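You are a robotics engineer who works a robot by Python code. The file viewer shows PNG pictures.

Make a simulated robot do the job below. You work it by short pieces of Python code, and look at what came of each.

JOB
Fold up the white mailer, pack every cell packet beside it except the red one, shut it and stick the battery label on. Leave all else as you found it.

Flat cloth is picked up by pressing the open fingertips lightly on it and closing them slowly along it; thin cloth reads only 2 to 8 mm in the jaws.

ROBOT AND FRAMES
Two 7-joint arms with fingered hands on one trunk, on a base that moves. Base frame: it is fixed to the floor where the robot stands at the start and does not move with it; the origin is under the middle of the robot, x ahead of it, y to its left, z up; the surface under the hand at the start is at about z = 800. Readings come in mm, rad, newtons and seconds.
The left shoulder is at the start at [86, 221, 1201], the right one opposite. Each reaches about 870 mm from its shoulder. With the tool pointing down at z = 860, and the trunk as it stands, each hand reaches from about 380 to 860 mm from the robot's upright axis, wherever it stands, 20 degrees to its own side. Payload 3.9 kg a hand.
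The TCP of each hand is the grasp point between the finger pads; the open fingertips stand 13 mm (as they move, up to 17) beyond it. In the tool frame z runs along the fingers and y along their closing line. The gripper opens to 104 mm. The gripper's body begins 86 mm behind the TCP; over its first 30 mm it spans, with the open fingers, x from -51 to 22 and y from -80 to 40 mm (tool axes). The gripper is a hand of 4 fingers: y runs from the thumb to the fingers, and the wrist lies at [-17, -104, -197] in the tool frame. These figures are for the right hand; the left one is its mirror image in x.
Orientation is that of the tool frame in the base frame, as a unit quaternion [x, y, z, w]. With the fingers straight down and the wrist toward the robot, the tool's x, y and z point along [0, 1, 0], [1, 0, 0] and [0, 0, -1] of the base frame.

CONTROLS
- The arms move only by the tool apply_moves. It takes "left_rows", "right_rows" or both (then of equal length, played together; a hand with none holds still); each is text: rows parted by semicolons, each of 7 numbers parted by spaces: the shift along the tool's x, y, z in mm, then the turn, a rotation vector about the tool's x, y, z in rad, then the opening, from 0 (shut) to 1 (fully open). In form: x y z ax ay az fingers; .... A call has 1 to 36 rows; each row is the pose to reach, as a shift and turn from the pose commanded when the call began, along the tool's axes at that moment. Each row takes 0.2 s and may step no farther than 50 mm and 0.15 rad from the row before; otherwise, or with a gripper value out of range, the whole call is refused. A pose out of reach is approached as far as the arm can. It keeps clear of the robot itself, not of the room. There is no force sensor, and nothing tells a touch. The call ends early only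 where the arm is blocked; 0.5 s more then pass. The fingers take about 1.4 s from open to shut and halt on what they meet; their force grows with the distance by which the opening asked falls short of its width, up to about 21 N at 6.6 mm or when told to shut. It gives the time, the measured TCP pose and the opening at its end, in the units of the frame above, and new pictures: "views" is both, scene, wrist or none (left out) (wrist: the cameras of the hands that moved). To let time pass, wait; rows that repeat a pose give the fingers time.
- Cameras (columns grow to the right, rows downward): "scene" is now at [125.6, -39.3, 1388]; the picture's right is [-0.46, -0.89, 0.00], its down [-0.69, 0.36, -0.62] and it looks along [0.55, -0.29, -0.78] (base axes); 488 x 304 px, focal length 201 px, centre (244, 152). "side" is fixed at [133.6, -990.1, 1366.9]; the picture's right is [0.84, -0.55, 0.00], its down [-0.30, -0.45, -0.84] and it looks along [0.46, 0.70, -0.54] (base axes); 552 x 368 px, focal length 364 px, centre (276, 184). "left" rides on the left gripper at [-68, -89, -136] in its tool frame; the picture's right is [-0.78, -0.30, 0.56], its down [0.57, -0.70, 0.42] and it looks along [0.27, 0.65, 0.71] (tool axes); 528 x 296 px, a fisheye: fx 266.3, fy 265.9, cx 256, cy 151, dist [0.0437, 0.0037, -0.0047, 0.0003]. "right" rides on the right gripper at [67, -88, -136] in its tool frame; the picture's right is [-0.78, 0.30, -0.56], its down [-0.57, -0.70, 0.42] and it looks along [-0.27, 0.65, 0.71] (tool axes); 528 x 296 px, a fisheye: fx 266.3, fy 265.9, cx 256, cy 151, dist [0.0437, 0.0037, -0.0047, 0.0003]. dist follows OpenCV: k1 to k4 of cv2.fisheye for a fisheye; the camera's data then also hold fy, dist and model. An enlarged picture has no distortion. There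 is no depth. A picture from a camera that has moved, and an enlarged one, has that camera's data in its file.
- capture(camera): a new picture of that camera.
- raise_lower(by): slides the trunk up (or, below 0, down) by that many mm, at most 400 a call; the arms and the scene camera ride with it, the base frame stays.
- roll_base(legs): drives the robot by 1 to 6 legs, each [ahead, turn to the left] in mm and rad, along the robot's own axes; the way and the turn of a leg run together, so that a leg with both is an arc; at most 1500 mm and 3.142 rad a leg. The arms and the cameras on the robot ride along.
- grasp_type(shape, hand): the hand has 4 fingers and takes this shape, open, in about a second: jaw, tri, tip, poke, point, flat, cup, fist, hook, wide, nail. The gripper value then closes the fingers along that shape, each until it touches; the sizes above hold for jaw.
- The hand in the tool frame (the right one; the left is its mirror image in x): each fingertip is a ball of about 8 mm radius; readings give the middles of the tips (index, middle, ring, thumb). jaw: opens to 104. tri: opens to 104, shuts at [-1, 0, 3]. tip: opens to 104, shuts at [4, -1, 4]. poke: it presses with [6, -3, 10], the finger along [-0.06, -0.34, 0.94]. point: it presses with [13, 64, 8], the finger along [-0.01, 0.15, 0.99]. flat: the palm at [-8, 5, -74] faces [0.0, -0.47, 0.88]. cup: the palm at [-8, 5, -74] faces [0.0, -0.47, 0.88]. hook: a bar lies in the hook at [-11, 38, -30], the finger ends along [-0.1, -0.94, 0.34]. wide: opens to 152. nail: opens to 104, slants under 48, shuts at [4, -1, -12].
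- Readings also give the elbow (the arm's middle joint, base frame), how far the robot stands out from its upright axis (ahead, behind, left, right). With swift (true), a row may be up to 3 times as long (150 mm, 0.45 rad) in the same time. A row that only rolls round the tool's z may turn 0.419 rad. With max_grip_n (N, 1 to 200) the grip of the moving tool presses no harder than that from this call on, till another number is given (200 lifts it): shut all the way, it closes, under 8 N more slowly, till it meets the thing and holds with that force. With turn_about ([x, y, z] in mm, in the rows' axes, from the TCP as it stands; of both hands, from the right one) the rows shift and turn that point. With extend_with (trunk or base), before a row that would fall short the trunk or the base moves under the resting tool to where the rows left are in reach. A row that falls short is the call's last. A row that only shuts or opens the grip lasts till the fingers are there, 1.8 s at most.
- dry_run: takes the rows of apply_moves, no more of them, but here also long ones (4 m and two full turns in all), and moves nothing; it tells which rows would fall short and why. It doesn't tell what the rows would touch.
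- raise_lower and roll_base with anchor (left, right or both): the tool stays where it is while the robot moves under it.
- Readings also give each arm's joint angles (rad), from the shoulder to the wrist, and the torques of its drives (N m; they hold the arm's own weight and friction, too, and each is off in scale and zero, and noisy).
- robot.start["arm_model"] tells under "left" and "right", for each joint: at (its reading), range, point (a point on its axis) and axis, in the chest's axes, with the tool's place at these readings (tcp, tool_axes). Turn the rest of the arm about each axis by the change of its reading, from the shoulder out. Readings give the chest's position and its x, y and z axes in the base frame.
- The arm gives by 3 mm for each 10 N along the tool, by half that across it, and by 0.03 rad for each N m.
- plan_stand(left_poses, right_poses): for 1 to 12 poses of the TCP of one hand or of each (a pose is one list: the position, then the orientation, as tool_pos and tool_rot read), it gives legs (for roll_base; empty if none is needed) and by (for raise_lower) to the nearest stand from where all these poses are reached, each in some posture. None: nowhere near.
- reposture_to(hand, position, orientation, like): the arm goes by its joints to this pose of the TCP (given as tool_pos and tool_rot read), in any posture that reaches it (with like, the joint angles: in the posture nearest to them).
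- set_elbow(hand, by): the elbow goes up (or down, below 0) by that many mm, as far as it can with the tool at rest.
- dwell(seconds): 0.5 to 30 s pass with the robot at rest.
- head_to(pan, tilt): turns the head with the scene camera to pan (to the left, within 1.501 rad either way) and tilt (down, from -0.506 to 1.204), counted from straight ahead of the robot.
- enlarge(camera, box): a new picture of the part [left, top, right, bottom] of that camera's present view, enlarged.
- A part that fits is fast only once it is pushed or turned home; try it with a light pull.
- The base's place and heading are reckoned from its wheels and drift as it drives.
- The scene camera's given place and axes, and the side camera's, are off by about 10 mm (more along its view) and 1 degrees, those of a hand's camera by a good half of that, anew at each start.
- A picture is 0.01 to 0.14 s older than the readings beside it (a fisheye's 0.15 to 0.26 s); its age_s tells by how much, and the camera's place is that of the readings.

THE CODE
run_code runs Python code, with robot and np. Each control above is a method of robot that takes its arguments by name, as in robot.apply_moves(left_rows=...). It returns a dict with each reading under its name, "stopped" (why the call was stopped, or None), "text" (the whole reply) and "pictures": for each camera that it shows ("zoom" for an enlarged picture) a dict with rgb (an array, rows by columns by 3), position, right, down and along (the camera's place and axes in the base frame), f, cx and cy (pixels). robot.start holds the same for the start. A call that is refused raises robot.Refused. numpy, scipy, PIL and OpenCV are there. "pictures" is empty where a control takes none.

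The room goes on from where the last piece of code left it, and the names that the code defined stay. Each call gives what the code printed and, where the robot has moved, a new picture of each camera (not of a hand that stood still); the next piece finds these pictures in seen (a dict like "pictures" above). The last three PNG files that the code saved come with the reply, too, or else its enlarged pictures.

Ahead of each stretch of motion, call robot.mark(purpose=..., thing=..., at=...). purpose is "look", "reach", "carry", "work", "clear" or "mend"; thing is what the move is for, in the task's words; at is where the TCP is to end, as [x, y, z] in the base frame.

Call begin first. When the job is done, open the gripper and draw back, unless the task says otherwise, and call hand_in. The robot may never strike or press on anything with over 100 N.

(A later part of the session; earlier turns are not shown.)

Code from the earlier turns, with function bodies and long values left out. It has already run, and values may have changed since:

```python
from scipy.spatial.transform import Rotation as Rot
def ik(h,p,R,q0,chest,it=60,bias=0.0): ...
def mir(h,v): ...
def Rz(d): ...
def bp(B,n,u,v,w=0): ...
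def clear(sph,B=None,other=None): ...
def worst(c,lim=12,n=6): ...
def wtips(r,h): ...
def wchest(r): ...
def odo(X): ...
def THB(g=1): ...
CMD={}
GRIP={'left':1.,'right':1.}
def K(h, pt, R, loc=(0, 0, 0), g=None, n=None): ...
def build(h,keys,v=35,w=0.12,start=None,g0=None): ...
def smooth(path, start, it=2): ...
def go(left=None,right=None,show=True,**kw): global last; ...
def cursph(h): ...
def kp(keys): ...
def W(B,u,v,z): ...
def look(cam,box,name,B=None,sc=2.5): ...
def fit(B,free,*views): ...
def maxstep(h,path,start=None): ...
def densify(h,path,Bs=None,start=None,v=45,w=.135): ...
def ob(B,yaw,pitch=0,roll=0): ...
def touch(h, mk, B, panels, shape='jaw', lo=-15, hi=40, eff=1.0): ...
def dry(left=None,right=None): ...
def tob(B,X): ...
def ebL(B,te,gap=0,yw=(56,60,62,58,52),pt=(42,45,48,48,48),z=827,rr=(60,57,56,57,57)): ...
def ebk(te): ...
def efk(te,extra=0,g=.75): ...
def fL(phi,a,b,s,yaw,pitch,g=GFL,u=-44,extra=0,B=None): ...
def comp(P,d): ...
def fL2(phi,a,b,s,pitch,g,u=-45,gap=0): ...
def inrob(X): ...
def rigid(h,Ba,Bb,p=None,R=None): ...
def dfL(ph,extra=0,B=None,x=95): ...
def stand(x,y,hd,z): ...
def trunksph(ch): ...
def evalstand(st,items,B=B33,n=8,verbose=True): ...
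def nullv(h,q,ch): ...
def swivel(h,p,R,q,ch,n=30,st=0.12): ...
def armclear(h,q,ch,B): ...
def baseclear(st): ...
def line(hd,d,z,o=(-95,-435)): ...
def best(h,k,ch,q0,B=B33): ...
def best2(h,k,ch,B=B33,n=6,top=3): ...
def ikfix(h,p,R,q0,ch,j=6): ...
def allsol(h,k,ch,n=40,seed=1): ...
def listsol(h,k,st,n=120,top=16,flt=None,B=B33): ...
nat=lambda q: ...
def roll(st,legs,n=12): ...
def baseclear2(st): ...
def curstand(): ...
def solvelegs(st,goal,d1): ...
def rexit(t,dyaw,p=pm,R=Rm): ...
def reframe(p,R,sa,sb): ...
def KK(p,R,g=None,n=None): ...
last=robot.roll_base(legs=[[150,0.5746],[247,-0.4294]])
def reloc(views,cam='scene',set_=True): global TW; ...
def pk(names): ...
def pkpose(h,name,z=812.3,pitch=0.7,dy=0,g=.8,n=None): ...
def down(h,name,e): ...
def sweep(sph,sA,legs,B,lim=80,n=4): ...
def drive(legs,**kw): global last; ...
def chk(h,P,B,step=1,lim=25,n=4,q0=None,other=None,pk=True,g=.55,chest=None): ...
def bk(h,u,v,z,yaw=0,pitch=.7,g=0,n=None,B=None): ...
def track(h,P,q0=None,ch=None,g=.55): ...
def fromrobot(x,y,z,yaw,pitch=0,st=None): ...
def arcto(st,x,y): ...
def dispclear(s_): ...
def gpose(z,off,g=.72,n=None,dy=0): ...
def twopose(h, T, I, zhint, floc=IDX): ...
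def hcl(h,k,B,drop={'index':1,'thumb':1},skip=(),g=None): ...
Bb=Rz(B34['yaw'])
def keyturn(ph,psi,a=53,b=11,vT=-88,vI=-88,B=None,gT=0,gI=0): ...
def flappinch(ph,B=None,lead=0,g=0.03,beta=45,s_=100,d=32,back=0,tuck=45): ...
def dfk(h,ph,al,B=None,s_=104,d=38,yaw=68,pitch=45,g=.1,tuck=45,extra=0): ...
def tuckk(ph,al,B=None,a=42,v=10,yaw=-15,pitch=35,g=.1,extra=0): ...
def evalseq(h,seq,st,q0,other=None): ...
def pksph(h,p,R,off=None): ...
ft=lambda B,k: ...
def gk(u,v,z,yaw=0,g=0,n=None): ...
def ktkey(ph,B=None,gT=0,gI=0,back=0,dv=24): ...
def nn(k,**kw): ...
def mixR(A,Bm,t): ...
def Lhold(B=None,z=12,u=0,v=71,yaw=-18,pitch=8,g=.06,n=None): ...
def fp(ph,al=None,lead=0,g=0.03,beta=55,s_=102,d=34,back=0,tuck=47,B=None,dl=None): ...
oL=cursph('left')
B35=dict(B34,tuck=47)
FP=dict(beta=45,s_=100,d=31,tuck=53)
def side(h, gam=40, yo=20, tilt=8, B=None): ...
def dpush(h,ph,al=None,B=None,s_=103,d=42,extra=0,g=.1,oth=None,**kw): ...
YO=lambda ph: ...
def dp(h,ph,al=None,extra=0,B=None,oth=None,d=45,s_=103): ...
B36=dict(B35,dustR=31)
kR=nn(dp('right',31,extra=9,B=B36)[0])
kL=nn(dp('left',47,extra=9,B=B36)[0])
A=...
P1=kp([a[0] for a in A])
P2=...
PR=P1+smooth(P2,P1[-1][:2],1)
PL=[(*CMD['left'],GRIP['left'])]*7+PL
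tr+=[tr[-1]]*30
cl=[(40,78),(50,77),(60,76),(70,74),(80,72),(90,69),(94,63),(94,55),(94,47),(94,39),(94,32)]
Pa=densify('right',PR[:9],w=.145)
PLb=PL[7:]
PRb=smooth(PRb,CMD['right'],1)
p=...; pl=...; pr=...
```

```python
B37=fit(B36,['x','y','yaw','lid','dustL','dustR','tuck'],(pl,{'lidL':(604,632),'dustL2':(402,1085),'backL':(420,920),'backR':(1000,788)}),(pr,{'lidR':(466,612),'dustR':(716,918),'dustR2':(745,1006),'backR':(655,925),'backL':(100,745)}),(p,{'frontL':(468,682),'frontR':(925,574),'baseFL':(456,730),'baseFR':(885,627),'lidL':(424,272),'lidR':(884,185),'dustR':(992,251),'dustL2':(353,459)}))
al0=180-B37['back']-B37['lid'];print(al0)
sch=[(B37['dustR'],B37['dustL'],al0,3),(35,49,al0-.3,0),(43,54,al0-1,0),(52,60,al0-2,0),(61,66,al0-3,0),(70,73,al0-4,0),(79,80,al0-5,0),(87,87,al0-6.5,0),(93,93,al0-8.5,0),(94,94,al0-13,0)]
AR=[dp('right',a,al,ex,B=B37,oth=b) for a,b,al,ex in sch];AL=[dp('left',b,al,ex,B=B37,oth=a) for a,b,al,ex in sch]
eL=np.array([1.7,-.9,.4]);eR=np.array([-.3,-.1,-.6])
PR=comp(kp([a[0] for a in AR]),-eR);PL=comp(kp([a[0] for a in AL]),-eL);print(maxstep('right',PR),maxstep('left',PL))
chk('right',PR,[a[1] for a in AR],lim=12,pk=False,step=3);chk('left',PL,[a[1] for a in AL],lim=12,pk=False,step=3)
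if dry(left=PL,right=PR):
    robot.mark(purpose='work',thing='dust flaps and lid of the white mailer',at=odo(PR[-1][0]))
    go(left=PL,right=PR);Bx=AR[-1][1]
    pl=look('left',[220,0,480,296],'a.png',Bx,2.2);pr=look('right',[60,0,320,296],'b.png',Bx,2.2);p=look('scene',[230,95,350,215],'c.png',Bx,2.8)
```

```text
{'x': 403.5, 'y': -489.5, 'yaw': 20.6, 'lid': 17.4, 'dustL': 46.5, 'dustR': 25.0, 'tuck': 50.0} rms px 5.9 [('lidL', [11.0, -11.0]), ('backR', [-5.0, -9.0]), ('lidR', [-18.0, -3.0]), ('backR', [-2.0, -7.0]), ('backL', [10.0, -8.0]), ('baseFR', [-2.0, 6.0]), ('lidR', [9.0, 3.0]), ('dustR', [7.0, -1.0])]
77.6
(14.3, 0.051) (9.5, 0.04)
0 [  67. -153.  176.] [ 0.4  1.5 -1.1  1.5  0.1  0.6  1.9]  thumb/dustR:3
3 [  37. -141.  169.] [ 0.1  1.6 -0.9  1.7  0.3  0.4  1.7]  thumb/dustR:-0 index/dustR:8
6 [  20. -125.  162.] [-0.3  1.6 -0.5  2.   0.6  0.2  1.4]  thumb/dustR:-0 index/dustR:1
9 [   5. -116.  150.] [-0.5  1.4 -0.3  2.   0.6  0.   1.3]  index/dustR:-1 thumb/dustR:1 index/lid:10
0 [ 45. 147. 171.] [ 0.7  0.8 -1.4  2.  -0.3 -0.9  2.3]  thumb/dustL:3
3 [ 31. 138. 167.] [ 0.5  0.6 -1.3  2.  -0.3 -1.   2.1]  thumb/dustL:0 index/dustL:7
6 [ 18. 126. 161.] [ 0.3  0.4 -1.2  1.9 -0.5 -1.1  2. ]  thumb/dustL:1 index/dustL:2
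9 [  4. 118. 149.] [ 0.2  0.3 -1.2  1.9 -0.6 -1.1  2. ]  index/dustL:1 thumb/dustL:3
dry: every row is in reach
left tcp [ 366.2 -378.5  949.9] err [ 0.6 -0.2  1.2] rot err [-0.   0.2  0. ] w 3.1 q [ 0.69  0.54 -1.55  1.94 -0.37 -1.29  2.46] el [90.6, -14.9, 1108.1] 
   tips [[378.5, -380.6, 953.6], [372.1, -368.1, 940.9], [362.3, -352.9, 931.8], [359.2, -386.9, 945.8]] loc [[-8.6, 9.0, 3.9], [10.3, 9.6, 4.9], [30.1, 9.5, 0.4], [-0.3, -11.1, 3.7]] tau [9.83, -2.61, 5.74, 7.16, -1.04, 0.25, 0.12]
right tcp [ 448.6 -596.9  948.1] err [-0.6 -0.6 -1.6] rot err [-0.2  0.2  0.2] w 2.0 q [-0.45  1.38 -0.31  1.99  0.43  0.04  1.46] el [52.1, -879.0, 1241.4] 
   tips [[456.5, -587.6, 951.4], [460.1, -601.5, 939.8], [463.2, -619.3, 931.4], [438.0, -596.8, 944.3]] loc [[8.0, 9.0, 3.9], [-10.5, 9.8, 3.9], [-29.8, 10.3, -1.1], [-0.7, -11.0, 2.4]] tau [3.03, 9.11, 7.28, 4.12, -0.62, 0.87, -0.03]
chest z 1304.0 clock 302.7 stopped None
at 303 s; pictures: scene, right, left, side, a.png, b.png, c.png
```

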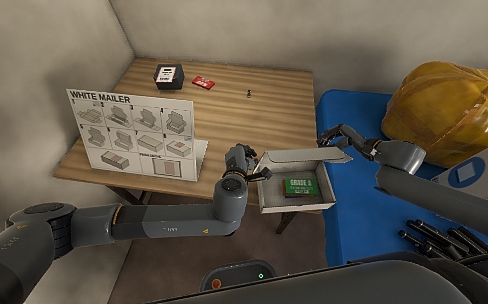

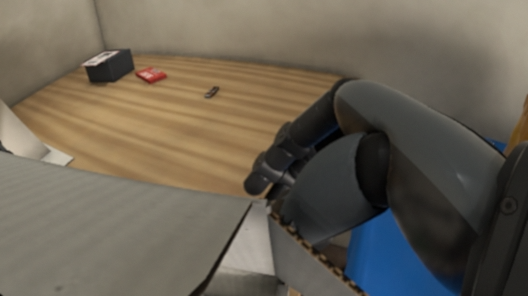

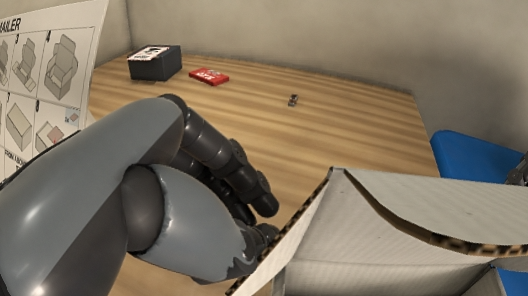

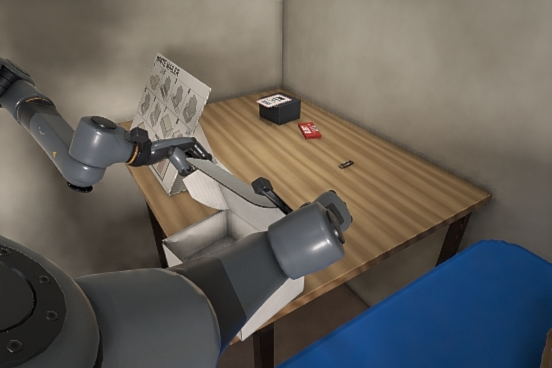

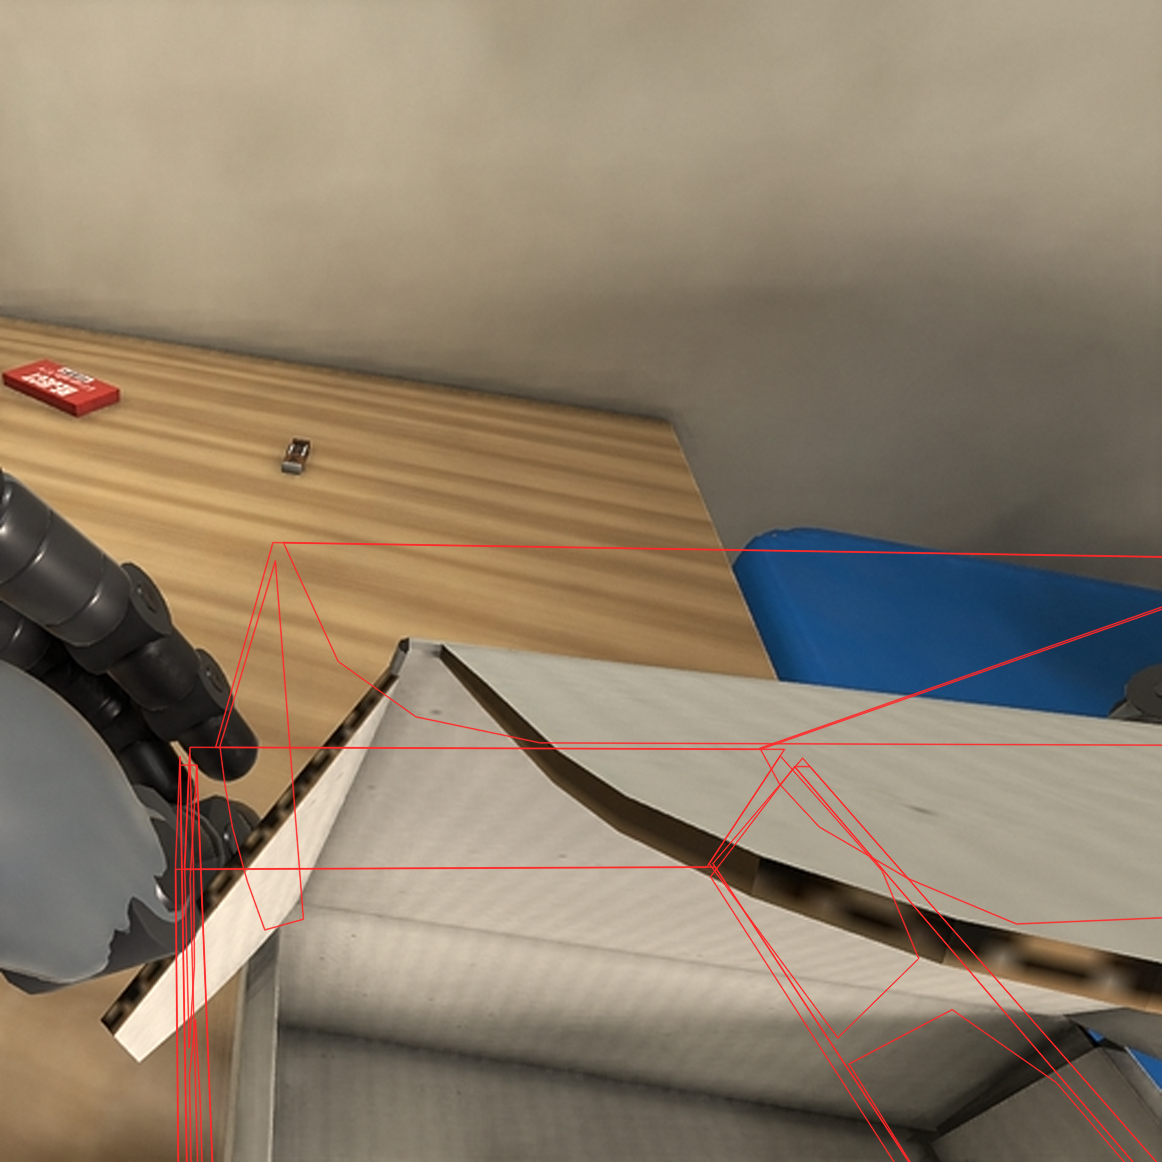

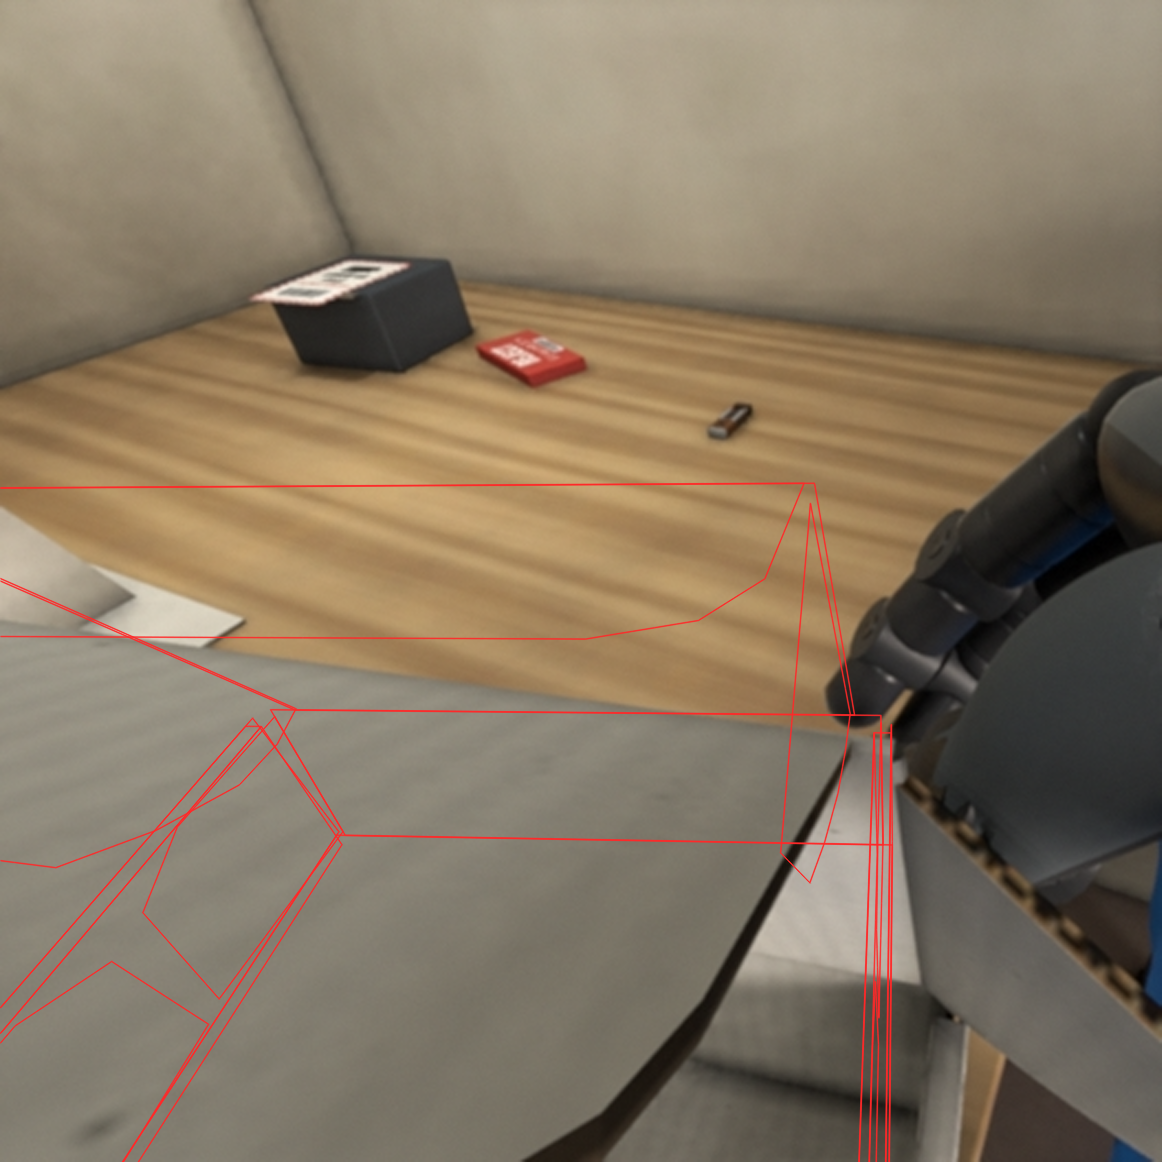

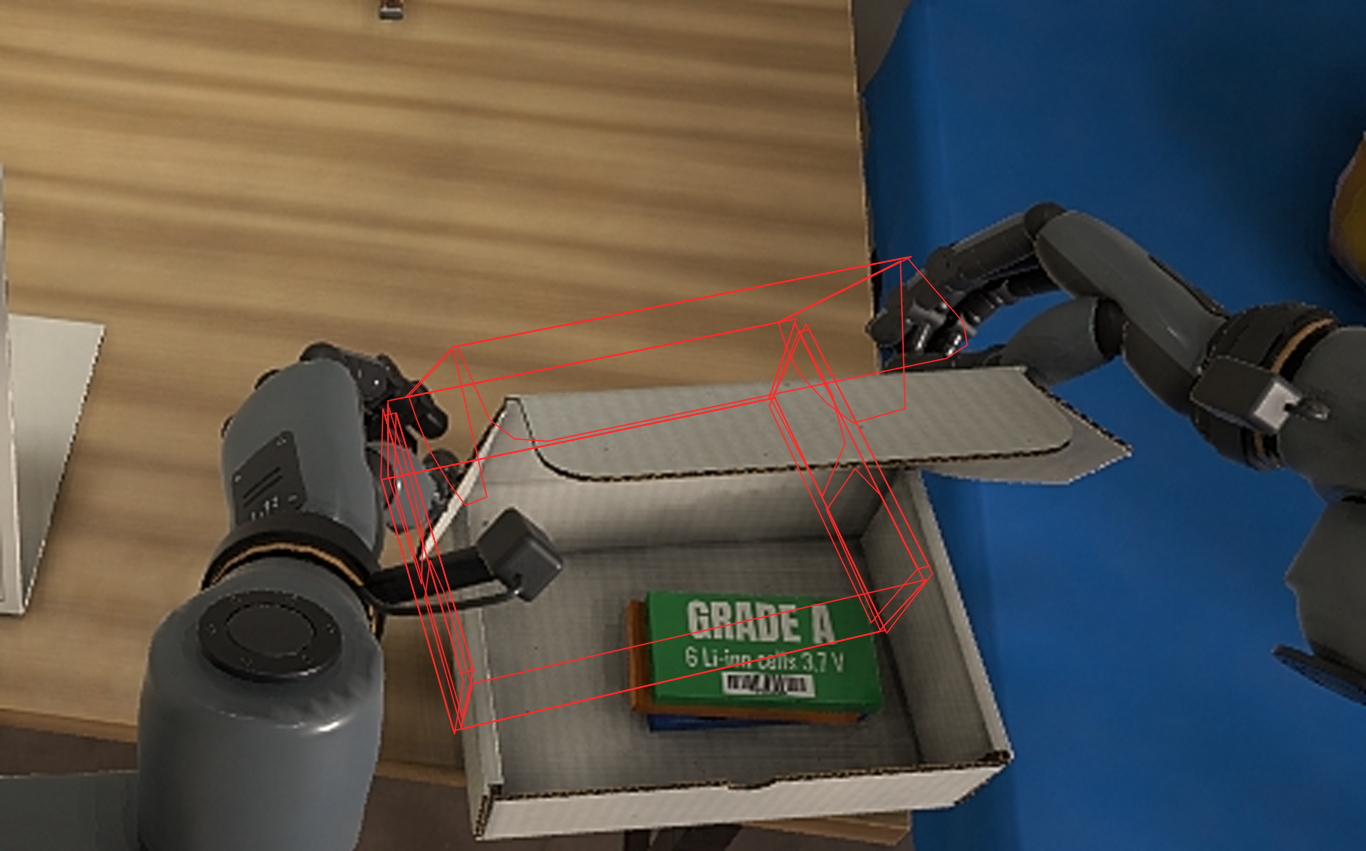

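```python
p=look('scene',[235,125,365,235],'c.png',None,3.2);ps=look('side',[140,130,330,350],'a.png',None,2.2)
```

```text
at 303 s; pictures: c.png, a.png
```

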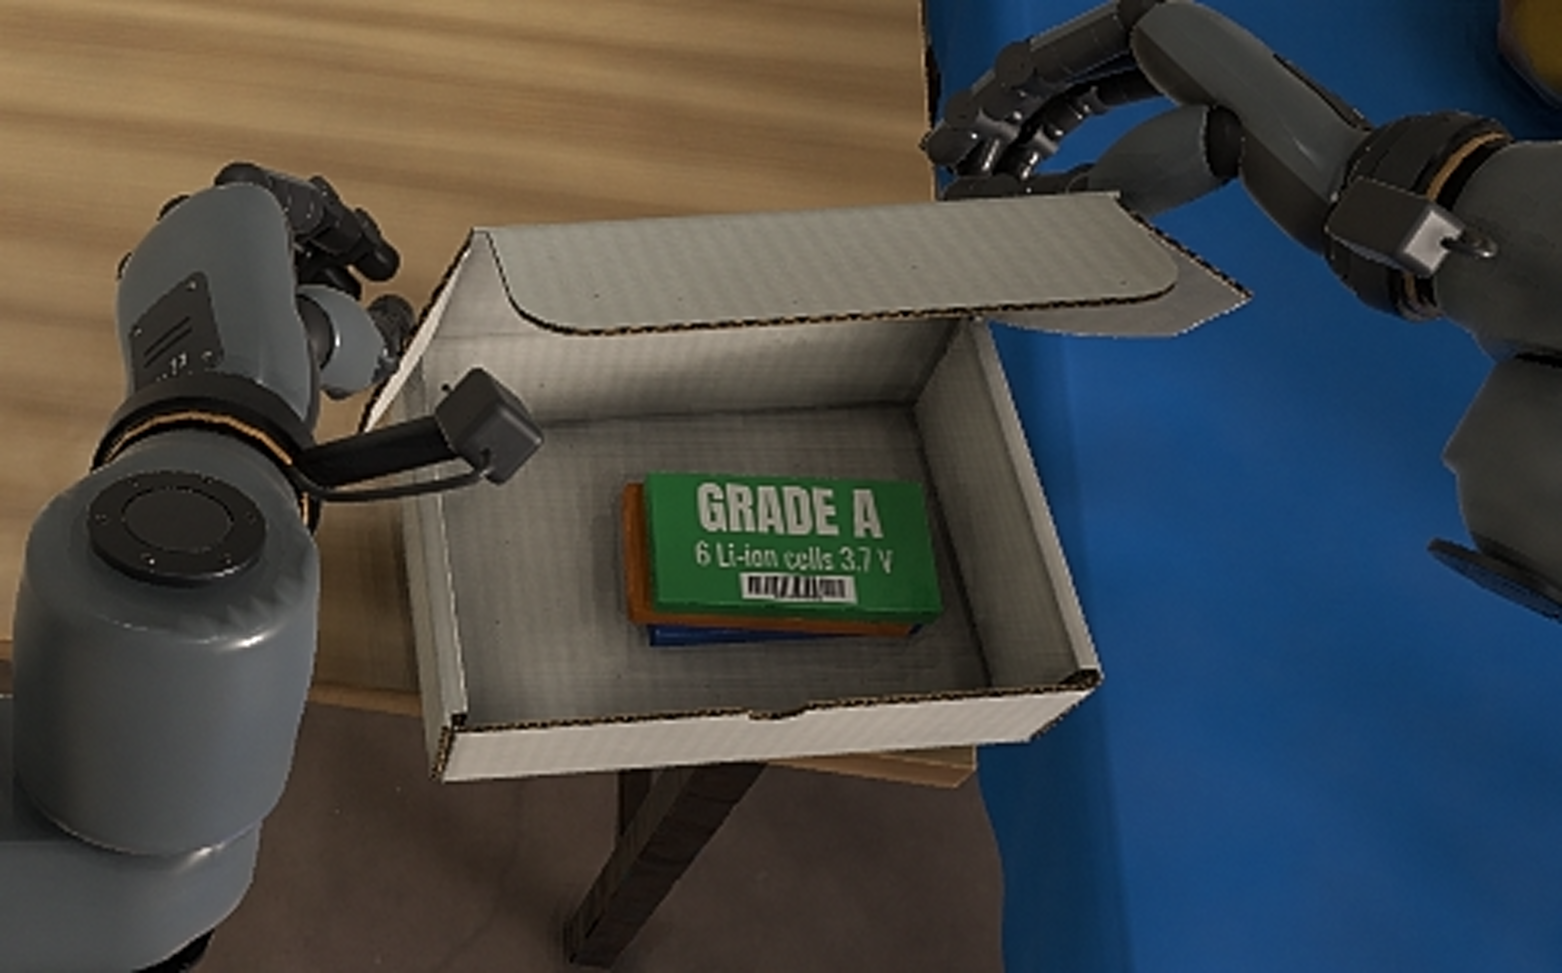

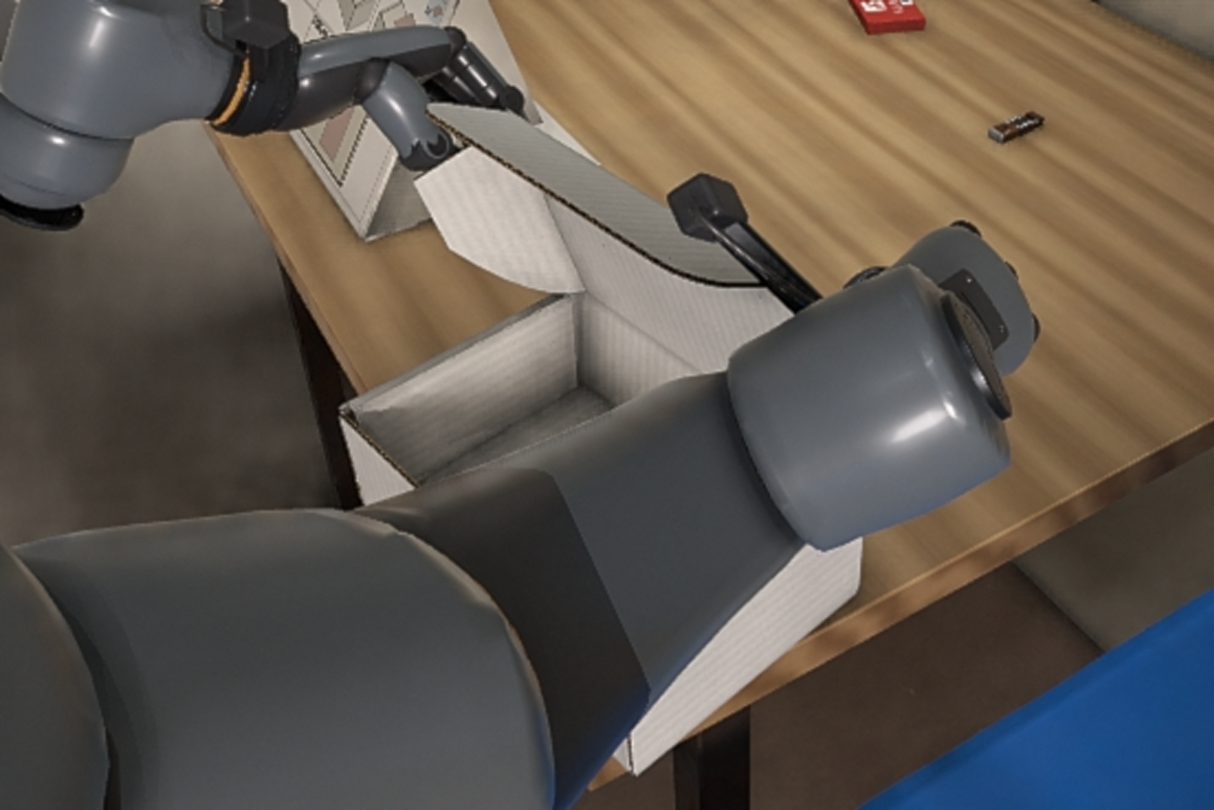

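```python
B38=fit(dict(B37,x=335,y=-520,yaw=11),['x','y','yaw','lid','dustL','dustR','pitch'],(p,{'frontL':(455,728),'frontR':(1098,683),'baseFL':(438,782),'baseFR':(1030,742),'backR':(980,318),'lidL':(474,230),'lidR':(1118,193),'dustR':(1250,296),'dustR2':(1178,336),'dustL':(360,428)}),(ps,{'dustL':(415,181),'dustL2':(447,246),'frontL':(341,413),'baseFR':(634,773),'baseBR':(860,592),'backL':(578,293)}),(pl,{'lidL':(404,640),'dustL':(104,1020),'dustL2':(138,1060)}),(pr,{'lidR':(900,765),'backR':(958,1018)}))
for h in('left','right'): print(h,worst(clear(cursph(h),B38),25,8),[tob(B38,t).round().tolist() for t in wtips(last,h)])
print([W(B38,u,v,0).round().tolist() for u,v in((-77,120),(-77,-120),(77,-120),(77,120),(0,-20))])
p=look('scene',[235,125,365,235],'c.png',B38,2.8)
```

```text
{'x': 333.2, 'y': -524.0, 'yaw': 10.7, 'lid': 22.9, 'dustL': 51.9, 'dustR': 26.0, 'pitch': 2.3} rms px 6.0 [('backR', [-6.0, -4.0]), ('lidR', [3.0, 7.0]), ('dustL', [13.0, -17.0]), ('baseFR', [-10.0, -0.0]), ('baseBR', [-11.0, 4.0]), ('dustL2', [-7.0, -5.0]), ('lidR', [-8.0, -6.0]), ('backR', [-2.0, -18.0])]
left thumb/dustL:-2 thumb/lid:18 index/dustL:20 index/lid:21 [[71.0, 132.0, 154.0], [67.0, 146.0, 141.0], [60.0, 163.0, 132.0], [51.0, 130.0, 146.0]]
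right thumb/dustR:-2 thumb/lid:1 palm/dustR:19 thumb/tuck:20 [[109.0, -85.0, 151.0], [110.0, -100.0, 140.0], [110.0, -118.0, 131.0], [89.0, -91.0, 144.0]]
[[235.0, -420.0, 800.0], [280.0, -656.0, 800.0], [431.0, -628.0, 800.0], [387.0, -392.0, 800.0], [337.0, -544.0, 800.0]]
at 303 s; pictures: c.png
```

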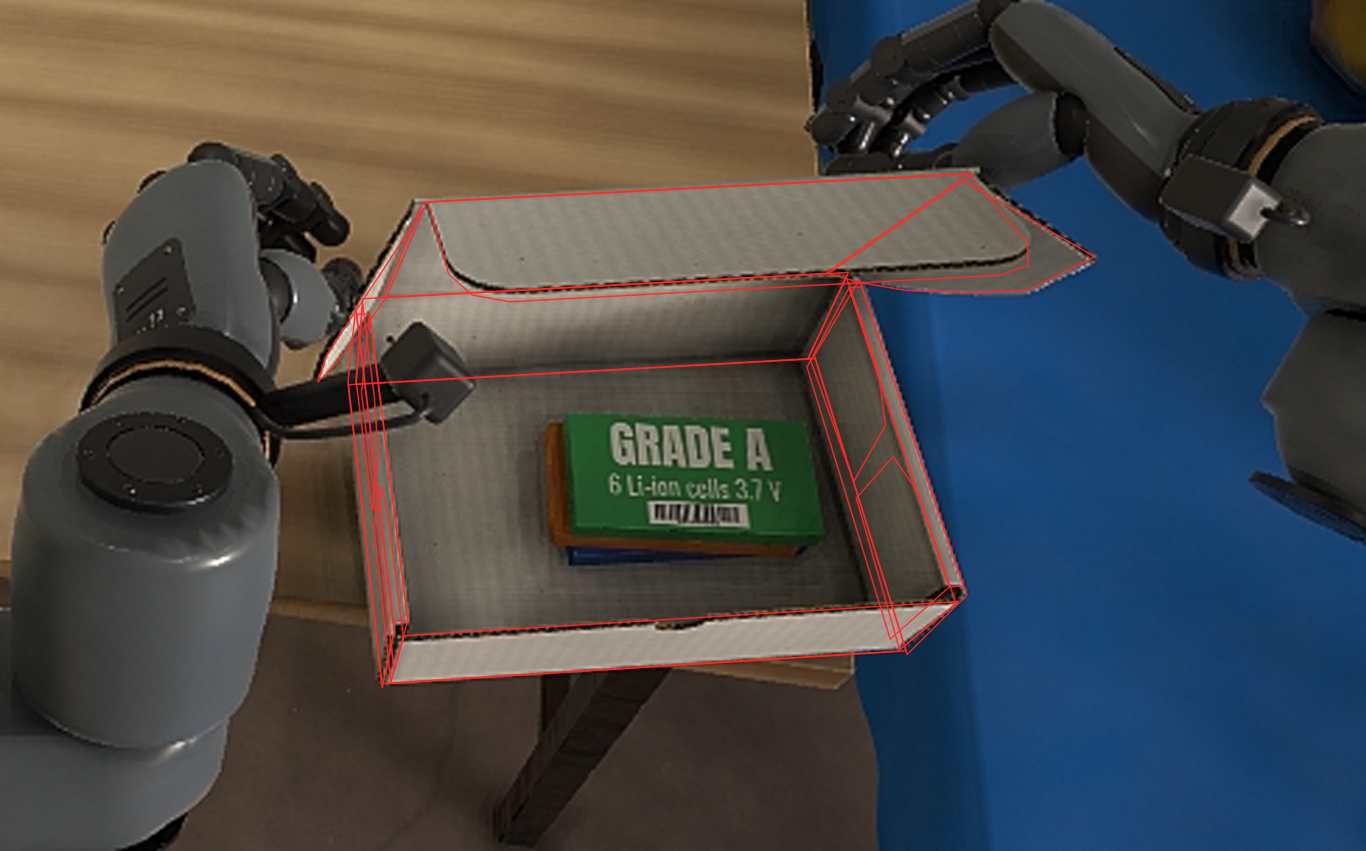

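```python
B38['pitch']=0;B39=dict(B38,lid=19,dustL=48,dustR=25,tuck=50)
FP=dict(beta=52,s_=108,d=27,tuck=50)
Bb8=Rz(B39['yaw']);pR,RR_=CMD['right'];pL,RL_=CMD['left']
pre=nn(fp(25,g=.3,back=62,B=B39,**FP)[0]);print(tob(B39,pre['p']).round(),tob(B39,pR).round(),Rot.from_matrix(RR_.T@pre['R']).magnitude())
PR=build('right',[KK(pR+Bb8@[16,-8,6],RR_,.03,1),KK(W(B39,92,-165,195),RR_,.05),KK(W(B39,55,-192,212),mixR(RR_,pre['R'],.6),.25),pre],v=24,w=.1);PR=PR[:1]+smooth(PR[1:],PR[0][:2],1)
PL=build('left',[KK(pL+Bb8@[14,12,4],RL_,.03,2),nn(dp('left',48,extra=14,B=B39)[0])],v=12,w=.06)
qRe=chk('right',PR,B39,lim=25,pk=False);chk('left',PL,B39,lim=25,pk=False)
BT=dict(B39,x=402,y=-488,yaw=22)
def mixB(A,Bq,t): return dict(A,**{k:A[k]+(Bq[k]-A[k])*t for k in('x','y','yaw')})
al0=180-85-19
seq=[fp(25,g=.2,B=B39,**FP)]+[fp(25+20*t,lead=4*t,g=0,B=mixB(B39,BT,t),**FP) for t in(.25,.5,.75,1)]+[fp(a,al,lead=l,g=0,B=BT,dl=dl,**FP) for a,al,l,dl in((60,74,4,52),(75,72,0,62),(86,69,-5,78),(92,65,-9,92),(92,57,-10,93),(92,50,-10,93),(92,43,-10,93),(92,37,-10,93))]+[fp(90,37,lead=-12,g=.1,back=70,B=BT,dl=88,**FP)]
chk('right',kp([a[0] for a in seq]),[a[1] for a in seq],lim=15,pk=False,g=.03,q0=qRe,n=7)
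dry(right=PR+kp([a[0] for a in seq]))
```

```text
[  16. -164.  220.] [101. -93. 150.] 0.34566059366755825
0 [ 117. -101.  156.] [-0.4  1.4 -0.3  2.   0.5  0.1  1.5]  thumb/dustR:16 thumb/lid:17 palm/dustR:25
1 [ 110. -117.  166.] [-0.5  1.5 -0.3  2.   0.5  0.1  1.5]  thumb/dustR:19 thumb/lid:23
2 [ 104. -133.  175.] [-0.6  1.5 -0.2  2.   0.5  0.2  1.5]  thumb/dustR:24
3 [  98. -149.  185.] [-0.7  1.6 -0.1  2.   0.5  0.2  1.5]  
4 [  90. -163.  194.] [-0.8  1.6  0.   2.   0.5  0.2  1.5]  
5 [  80. -174.  201.] [-0.9  1.5  0.1  2.   0.5  0.2  1.6]  
6 [  67. -183.  206.] [-1.   1.4  0.2  2.   0.4  0.2  1.6]  thumb/dustR:25
7 [  55. -187.  211.] [-1.   1.3  0.3  2.1  0.4  0.1  1.6]  thumb/dustR:21
8 [  42. -183.  215.] [-1.   1.2  0.3  2.1  0.3  0.1  1.6]  thumb/dustR:20
9 [  29. -173.  217.] [-1.1  1.1  0.3  2.2  0.2  0.   1.6]  thumb/dustR:24
10 [  16. -164.  220.] [-1.1  1.   0.3  2.3  0.2 -0.   1.6]  
0 [ 66. 143. 151.] [ 0.6  0.5 -1.5  1.9 -0.4 -1.2  2.4]  thumb/dustL:1 thumb/lid:23
1 [ 73. 149. 153.] [ 0.5  0.5 -1.4  1.9 -0.4 -1.2  2.3]  thumb/dustL:10
2 [ 70. 150. 155.] [ 0.4  0.5 -1.3  2.  -0.4 -1.1  2.2]  thumb/dustL:11
3 [ 67. 150. 157.] [ 0.4  0.5 -1.3  2.  -0.4 -1.1  2.1]  thumb/dustL:13
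4 [ 64. 151. 160.] [ 0.4  0.6 -1.2  2.  -0.4 -1.   2. ]  thumb/dustL:13
5 [ 61. 151. 162.] [ 0.3  0.6 -1.2  2.  -0.4 -1.   2. ]  thumb/dustL:13
6 [ 58. 152. 164.] [ 0.3  0.6 -1.2  2.  -0.3 -0.9  1.9]  thumb/dustL:13
7 [ 55. 152. 167.] [ 0.3  0.6 -1.2  2.  -0.3 -0.9  1.8]  thumb/dustL:13
8 [ 52. 153. 169.] [ 0.3  0.6 -1.2  2.1 -0.2 -0.8  1.8]  thumb/dustL:13 index/dustL:25
9 [ 49. 153. 171.] [ 0.3  0.6 -1.1  2.1 -0.2 -0.8  1.7]  thumb/dustL:13 index/dustL:23
0 [  43. -130.  177.] [-0.9  0.9  0.1  2.2  0.1 -0.1  1.5]  thumb/dustR:8 index/dustR:9 mid/dustR:9 ring/dustR:9
1 [  41. -128.  176.] [-0.8  0.8  0.   2.2  0.1 -0.2  1.5]  ring/dustR:-1 thumb/dustR:-0 mid/dustR:-0 index/dustR:-0 index/lid:12
2 [  39. -127.  175.] [-0.7  0.7 -0.   2.2  0.1 -0.3  1.5]  ring/dustR:-1 mid/dustR:-0 thumb/dustR:-0 index/dustR:0 index/lid:12
3 [  37. -126.  175.] [-0.6  0.6 -0.   2.1  0.  -0.4  1.5]  ring/dustR:-2 mid/dustR:-1 thumb/dustR:-0 index/dustR:0 index/lid:12
4 [  35. -124.  175.] [-0.5  0.6 -0.1  2.1  0.  -0.5  1.5]  ring/dustR:-2 mid/dustR:-1 thumb/dustR:-0 index/dustR:0 index/lid:13
5 [  27. -118.  172.] [-0.5  0.2 -0.1  2.1 -0.3 -0.6  1.6]  ring/dustR:-2 mid/dustR:-1 thumb/dustR:-0 index/dustR:0 index/lid:13
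6 [  21. -111.  169.] [-0.5 -0.1 -0.1  2.1 -0.6 -0.6  1.7]  thumb/dustR:-0 mid/dustR:-0 index/dustR:-0 ring/dustR:-0 index/lid:12
7 [  15. -106.  165.] [-0.5 -0.2 -0.1  2.1 -0.8 -0.5  1.9]  index/dustR:-1 thumb/dustR:-0 mid/dustR:1 ring/dustR:2 index/lid:11
8 [   9. -103.  160.] [-0.6 -0.2 -0.1  2.  -1.  -0.4  2.1]  index/dustR:-1 thumb/dustR:-1 mid/dustR:1 ring/dustR:4 index/lid:11
9 [  -3. -103.  149.] [-0.6  0.1 -0.1  1.9 -1.5 -0.4  3. ] ERR 5 index/dustR:-1 thumb/dustR:-1 mid/dustR:1 ring/dustR:4 index/lid:11
10 [ -12. -103.  138.] [-0.8 -0.2  0.1  1.8 -1.7 -0.1  3. ] ERR 154 index/dustR:-1 thumb/dustR:-1 mid/dustR:1 ring/dustR:4 index/lid:11
11 [ -19. -103.  127.] [-0.9  0.1 -0.2  1.8 -1.4 -0.3  3. ] ERR 289 index/dustR:-1 thumb/dustR:-1 mid/dustR:1 ring/dustR:4 index/lid:11
12 [ -24. -103.  116.] [-1.  -0.2 -0.   1.8 -1.6 -0.1  3. ] ERR 367 index/dustR:-1 thumb/dustR:-1 mid/dustR:1 ring/dustR:4 ring/brR:5 ring/outR:5 ring/inR:5
13 [ -93. -113.  115.] [-0.9 -0.3  0.1  2.1 -1.4  0.1  2.7] ERR 130 ring/outR:14
dry: right hand would fall short: row 22, 23, 24, 25 (row 22: joint 7 at its end (1 is at the shoulder); short by 14.0 mm and 0.14 rad; another posture of the arm reaches the last pose; with extend_with the robot looks for a place from which the rows are in reach)
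right fingertips at the last pose, as now bent (base frame): [[363.0, -644.0, 924.0], [365.0, -648.0, 906.0], [363.0, -652.0, 887.0], [354.0, -628.0, 913.0]]
at 303 s; pictures: scene, side
```

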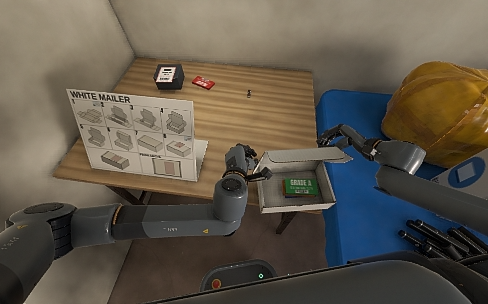

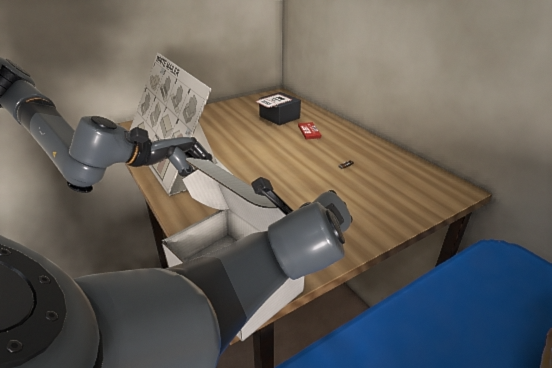

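```python
def Sseq(BT,lag=-12,FP=FP):
    return [fp(25,g=.2,B=B39,**FP)]+[fp(25+20*t,lead=4*t,g=0,B=mixB(B39,BT,t),**FP) for t in(.25,.5,.75,1)]+[fp(a,al,lead=l,g=0,B=BT,dl=dl,**FP) for a,al,l,dl in((60,74,3,52),(75,72,lag*.2,62),(86,69,lag*.6,78),(92,65,lag,92),(92,60,lag,93),(92,55,lag,93),(92,50,lag,93),(92,45,lag,93),(92,41,lag,93),(92,37,lag,93))]+[fp(90,37,lead=lag-2,g=.1,back=b_,B=BT,dl=88,**FP) for b_ in (30,65)]
for x_,y_,yw,lag in ((402,-488,28,-14),(402,-488,35,-14),(430,-495,28,-14),(430,-495,35,-12),(402,-488,5,-10)):
    BT_=dict(B39,x=x_,y=y_,yaw=yw);seq=Sseq(BT_,lag);print(x_,y_,yw,lag)
    q=qRe.copy();o=[]
    for k,_ in seq:
        q,e=ik('right',k['p'],k['R'],q,wchest(last),it=25,bias=0);o.append(q.round(1).tolist()+[round(e)])
    print('  ',o[8],o[11],o[14],o[-1]);dry(right=PR+kp([a[0] for a in seq]))
```

```text
402 -488 28 -14
   [-0.5, -0.1, -0.0, 2.0, -0.6, -0.3, 1.7, 0] [-0.5, -0.3, 0.1, 1.8, -0.6, 0.2, 1.7, 0] [-0.5, -0.4, 0.2, 1.6, -0.4, 0.6, 1.6, 0] [-0.6, -0.3, 0.2, 1.7, -0.4, 0.7, 1.7, 0]
dry: right hand would fall short: row 21, 22, 23, 24, 25, 26, 27, 28 (row 21: the arm would meet the robot's body; short by 4.0 mm and 0.035 rad; another posture of the arm reaches the last pose; with extend_with the robot looks for a place from which the rows are in reach)
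right fingertips at the last pose, as now bent (base frame): [[384.0, -647.0, 925.0], [387.0, -651.0, 907.0], [386.0, -657.0, 889.0], [373.0, -633.0, 913.0]]
402 -488 35 -14
   [-0.5, 0.1, -0.1, 2.0, -0.4, -0.3, 1.7, 0] [-0.5, -0.1, 0.0, 1.8, -0.4, 0.2, 1.6, 0] [-0.5, -0.1, 0.1, 1.6, -0.2, 0.5, 1.6, 0] [-0.6, -0.0, 0.1, 1.6, -0.2, 0.7, 1.7, 0]
dry: every row is in reach
430 -495 28 -14
   [-0.4, -0.1, -0.0, 2.0, -0.6, -0.4, 1.7, 0] [-0.4, -0.3, 0.2, 1.8, -0.6, 0.2, 1.7, 0] [-0.4, -0.3, 0.3, 1.6, -0.4, 0.5, 1.7, 0] [-0.5, -0.2, 0.3, 1.6, -0.4, 0.7, 1.7, 0]
dry: right hand would fall short: row 22, 23, 24, 25, 26, 27, 28 (row 22: the arm would meet the robot's body; short by 7.0 mm and 0.07 rad; another posture of the arm reaches the last pose; with extend_with the robot looks for a place from which the rows are in reach)
right fingertips at the last pose, as now bent (base frame): [[412.0, -655.0, 925.0], [415.0, -659.0, 907.0], [414.0, -665.0, 888.0], [401.0, -641.0, 913.0]]
430 -495 35 -12
   [-0.4, 0.1, -0.0, 2.0, -0.4, -0.4, 1.7, 0] [-0.4, -0.1, 0.1, 1.8, -0.4, 0.1, 1.7, 0] [-0.4, -0.1, 0.2, 1.6, -0.3, 0.5, 1.7, 0] [-0.5, -0.0, 0.2, 1.6, -0.3, 0.6, 1.7, 0]
dry: every row is in reach
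402 -488 5 -10
   [-0.7, -0.4, -0.1, 2.0, -1.5, -0.5, 2.6, 0] [-0.7, 0.1, -0.3, 1.9, -1.5, -0.9, 3.0, 148] [-1.0, -0.2, -0.1, 1.8, -1.8, -0.6, 3.0, 364] [-1.0, 0.3, -0.3, 1.9, -1.5, -1.0, 3.0, 293]
dry: right hand would fall short: row 22, 23, 24, 25, 26, 27, 28 (row 22: joint 7 at its end (1 is at the shoulder); short by 6.0 mm and 0.052 rad; another posture of the arm reaches the last pose; with extend_with the robot looks for a place from which the rows are in reach)
right fingertips at the last pose, as now bent (base frame): [[328.0, -624.0, 924.0], [329.0, -629.0, 906.0], [326.0, -632.0, 887.0], [324.0, -606.0, 913.0]]
at 303 s; pictures: scene, side
```

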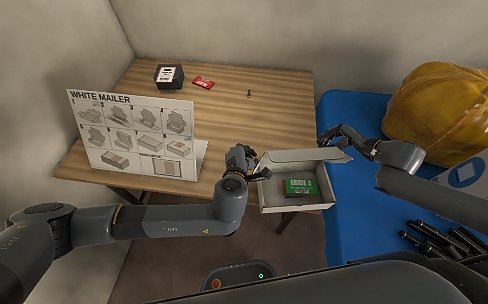

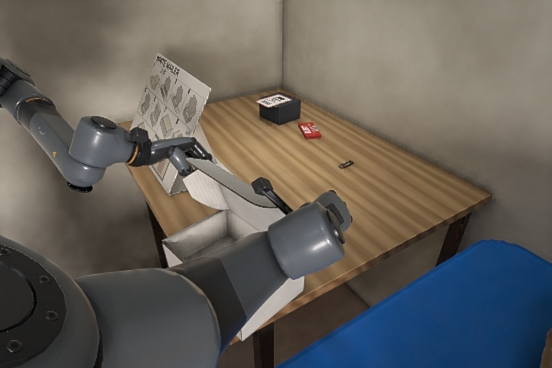

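```python
LT=np.array([0,.447,.894])
def padR(h,B,toe=9,elev=16,roll=40):
    sg=1 if h=='left' else -1
    l=np.array([np.cos(np.radians(elev))*np.cos(np.radians(toe)),-sg*np.cos(np.radians(elev))*np.sin(np.radians(toe)),-np.sin(np.radians(elev))])
    up=np.array([0,0,1.])-l*l[2];up/=np.linalg.norm(up);out=np.cross(up,l)*sg
    b=up*np.cos(np.radians(roll))+out*np.sin(np.radians(roll))     # direction from the thumb toward the fingers
    bt=np.array([0,.894,-.447])
    return Rz(B['yaw'])@np.c_[l,b,np.cross(l,b)]@np.c_[LT,bt,np.cross(LT,bt)].T
def pad(h,Bx,extra=0,s_=108,lp=24,**kw):
    sg=1 if h=='left' else -1;n_='dustL' if sg>0 else 'dustR';R=padR(h,Bx,**kw);E=bp(Bx,n_,146.5+s_,sg*167.5);vv=Rz(Bx['yaw'])@[0,sg,0.]
    mk_=lambda gp:K(h,E+vv*(10+gp),R,THB(.02)-LT*lp,g=.02,n=1)
    return mk_(touch(h,mk_,Bx,[n_],hi=30,eff=.3)+extra)
def Bst(B,phR,phL,al,**kw): return dict(B,dustR=phR,dustL=phL,lid=180-al-B['back'],**kw)
BT=dict(B39,x=402,y=-488,yaw=19)
sch=[(25,48,76,0),(29,55,76,0),(34,62,75.5,.04),(39,68,75,.17),(44,74,74.5,.36),(50,80,74,.58),(57,85,73,.8),(66,89,72,.95),(76,91,71,1),(85,92,69.5,1),(92,92,67,1)]
Bs=[Bst(mixB(B39,BT,t),a,b,al) for a,b,al,t in sch]
for h in('right','left'):
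    P=kp([pad(h,B_) for B_ in Bs]);print(h,Rot.from_matrix(CMD[h][1].T@P[0][1]).magnitude(),[tob(B_,p_+R_@mir(h,THB(.02))).round().tolist() for B_,(p_,R_,g_) in list(zip(Bs,P))[::5]])
    lo=[Bst(BT,92,92,al) for al in (58,48,40,32)]
    chk(h,P[::2]+kp([pad(h,B_) for B_ in lo]),Bs[::2]+lo,lim=20,pk=False,n=5)
```

```text
right 0.6212090248299404 [[52.0, -171.0, 164.0], [27.0, -154.0, 156.0], [3.0, -112.0, 140.0]]
0 [  57. -177.  171.] [-0.7  0.4  0.1  2.   0.   0.1  1.1]  thumb/dustR:-0
1 [  48. -172.  168.] [-0.8  0.4  0.1  2.   0.   0.1  1.1]  thumb/dustR:-0
2 [  37. -165.  165.] [-0.7  0.5  0.1  2.   0.   0.1  1.1]  thumb/dustR:-0
3 [  26. -153.  160.] [-0.6  0.5  0.   1.9  0.   0.1  1.1]  thumb/dustR:-0
4 [  15. -134.  154.] [-0.6  0.5 -0.   1.9  0.   0.1  1.1]  thumb/dustR:-0 index/dustR:11
5 [   8. -117.  147.] [-0.6  0.4 -0.1  1.9 -0.   0.1  1.1]  thumb/dustR:-0 index/dustR:2 mid/dustR:16 index/lid:19
6 [  -2. -117.  130.] [-0.6  0.4 -0.1  1.9 -0.   0.2  1.1]  thumb/dustR:-0 index/dustR:2 mid/dustR:16 index/lid:19
7 [ -11. -117.  110.] [-0.6  0.4 -0.1  1.9 -0.   0.2  1.1]  thumb/dustR:-0 index/dustR:2 mid/dustR:16 index/lid:20
8 [ -15. -117.   93.] [-0.6  0.4 -0.1  1.8 -0.   0.3  1. ]  thumb/dustR:-0 index/dustR:2 thumb/brR:3 thumb/inR:3 thumb/outR:5
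9 [ -16. -117.   75.] [-0.6  0.4 -0.1  1.7 -0.   0.3  1. ]  thumb/brR:-11 thumb/inR:-10 thumb/outR:-8 thumb/earFR:-7 thumb/dustR:-0
left 0.4504880865928658 [[32.0, 156.0, 159.0], [14.0, 124.0, 152.0], [3.0, 112.0, 140.0]]
0 [ 37. 161. 166.] [ 0.5  0.5 -1.6  1.8 -1.  -1.5  2.5]  thumb/dustL:-0
1 [ 27. 149. 163.] [ 0.4  0.4 -1.5  1.8 -1.  -1.4  2.5]  thumb/dustL:-0 index/dustL:19
2 [ 21. 136. 160.] [ 0.3  0.4 -1.5  1.7 -1.1 -1.4  2.4]  thumb/dustL:-0 index/dustL:12
3 [ 17. 124. 157.] [ 0.3  0.3 -1.4  1.6 -1.1 -1.3  2.4]  thumb/dustL:-0 index/dustL:6 mid/dustL:19
4 [ 14. 118. 154.] [ 0.2  0.2 -1.3  1.6 -1.2 -1.3  2.4]  thumb/dustL:-0 index/dustL:2 mid/dustL:17 index/lid:19
5 [  8. 117. 147.] [ 0.2  0.2 -1.3  1.5 -1.2 -1.3  2.4]  thumb/dustL:-0 index/dustL:2 mid/dustL:16 index/lid:19
6 [ -2. 117. 130.] [ 0.2  0.2 -1.3  1.5 -1.3 -1.3  2.4]  thumb/dustL:-0 index/dustL:2 mid/dustL:16 index/lid:19
7 [-11. 117. 110.] [ 0.1  0.2 -1.3  1.4 -1.3 -1.2  2.5]  thumb/dustL:-0 index/dustL:2 mid/dustL:16 index/lid:20
8 [-15. 117.  93.] [ 0.1  0.2 -1.3  1.4 -1.4 -1.2  2.5]  thumb/dustL:-0 index/dustL:2 thumb/brL:3 thumb/inL:3 thumb/outL:5
9 [-16. 117.  75.] [ 0.1  0.1 -1.3  1.3 -1.4 -1.2  2.6]  thumb/brL:-11 thumb/inL:-10 thumb/outL:-8 thumb/earFL:-7 thumb/dustL:-0
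at 303 s; pictures: none, as the robot has not moved
```

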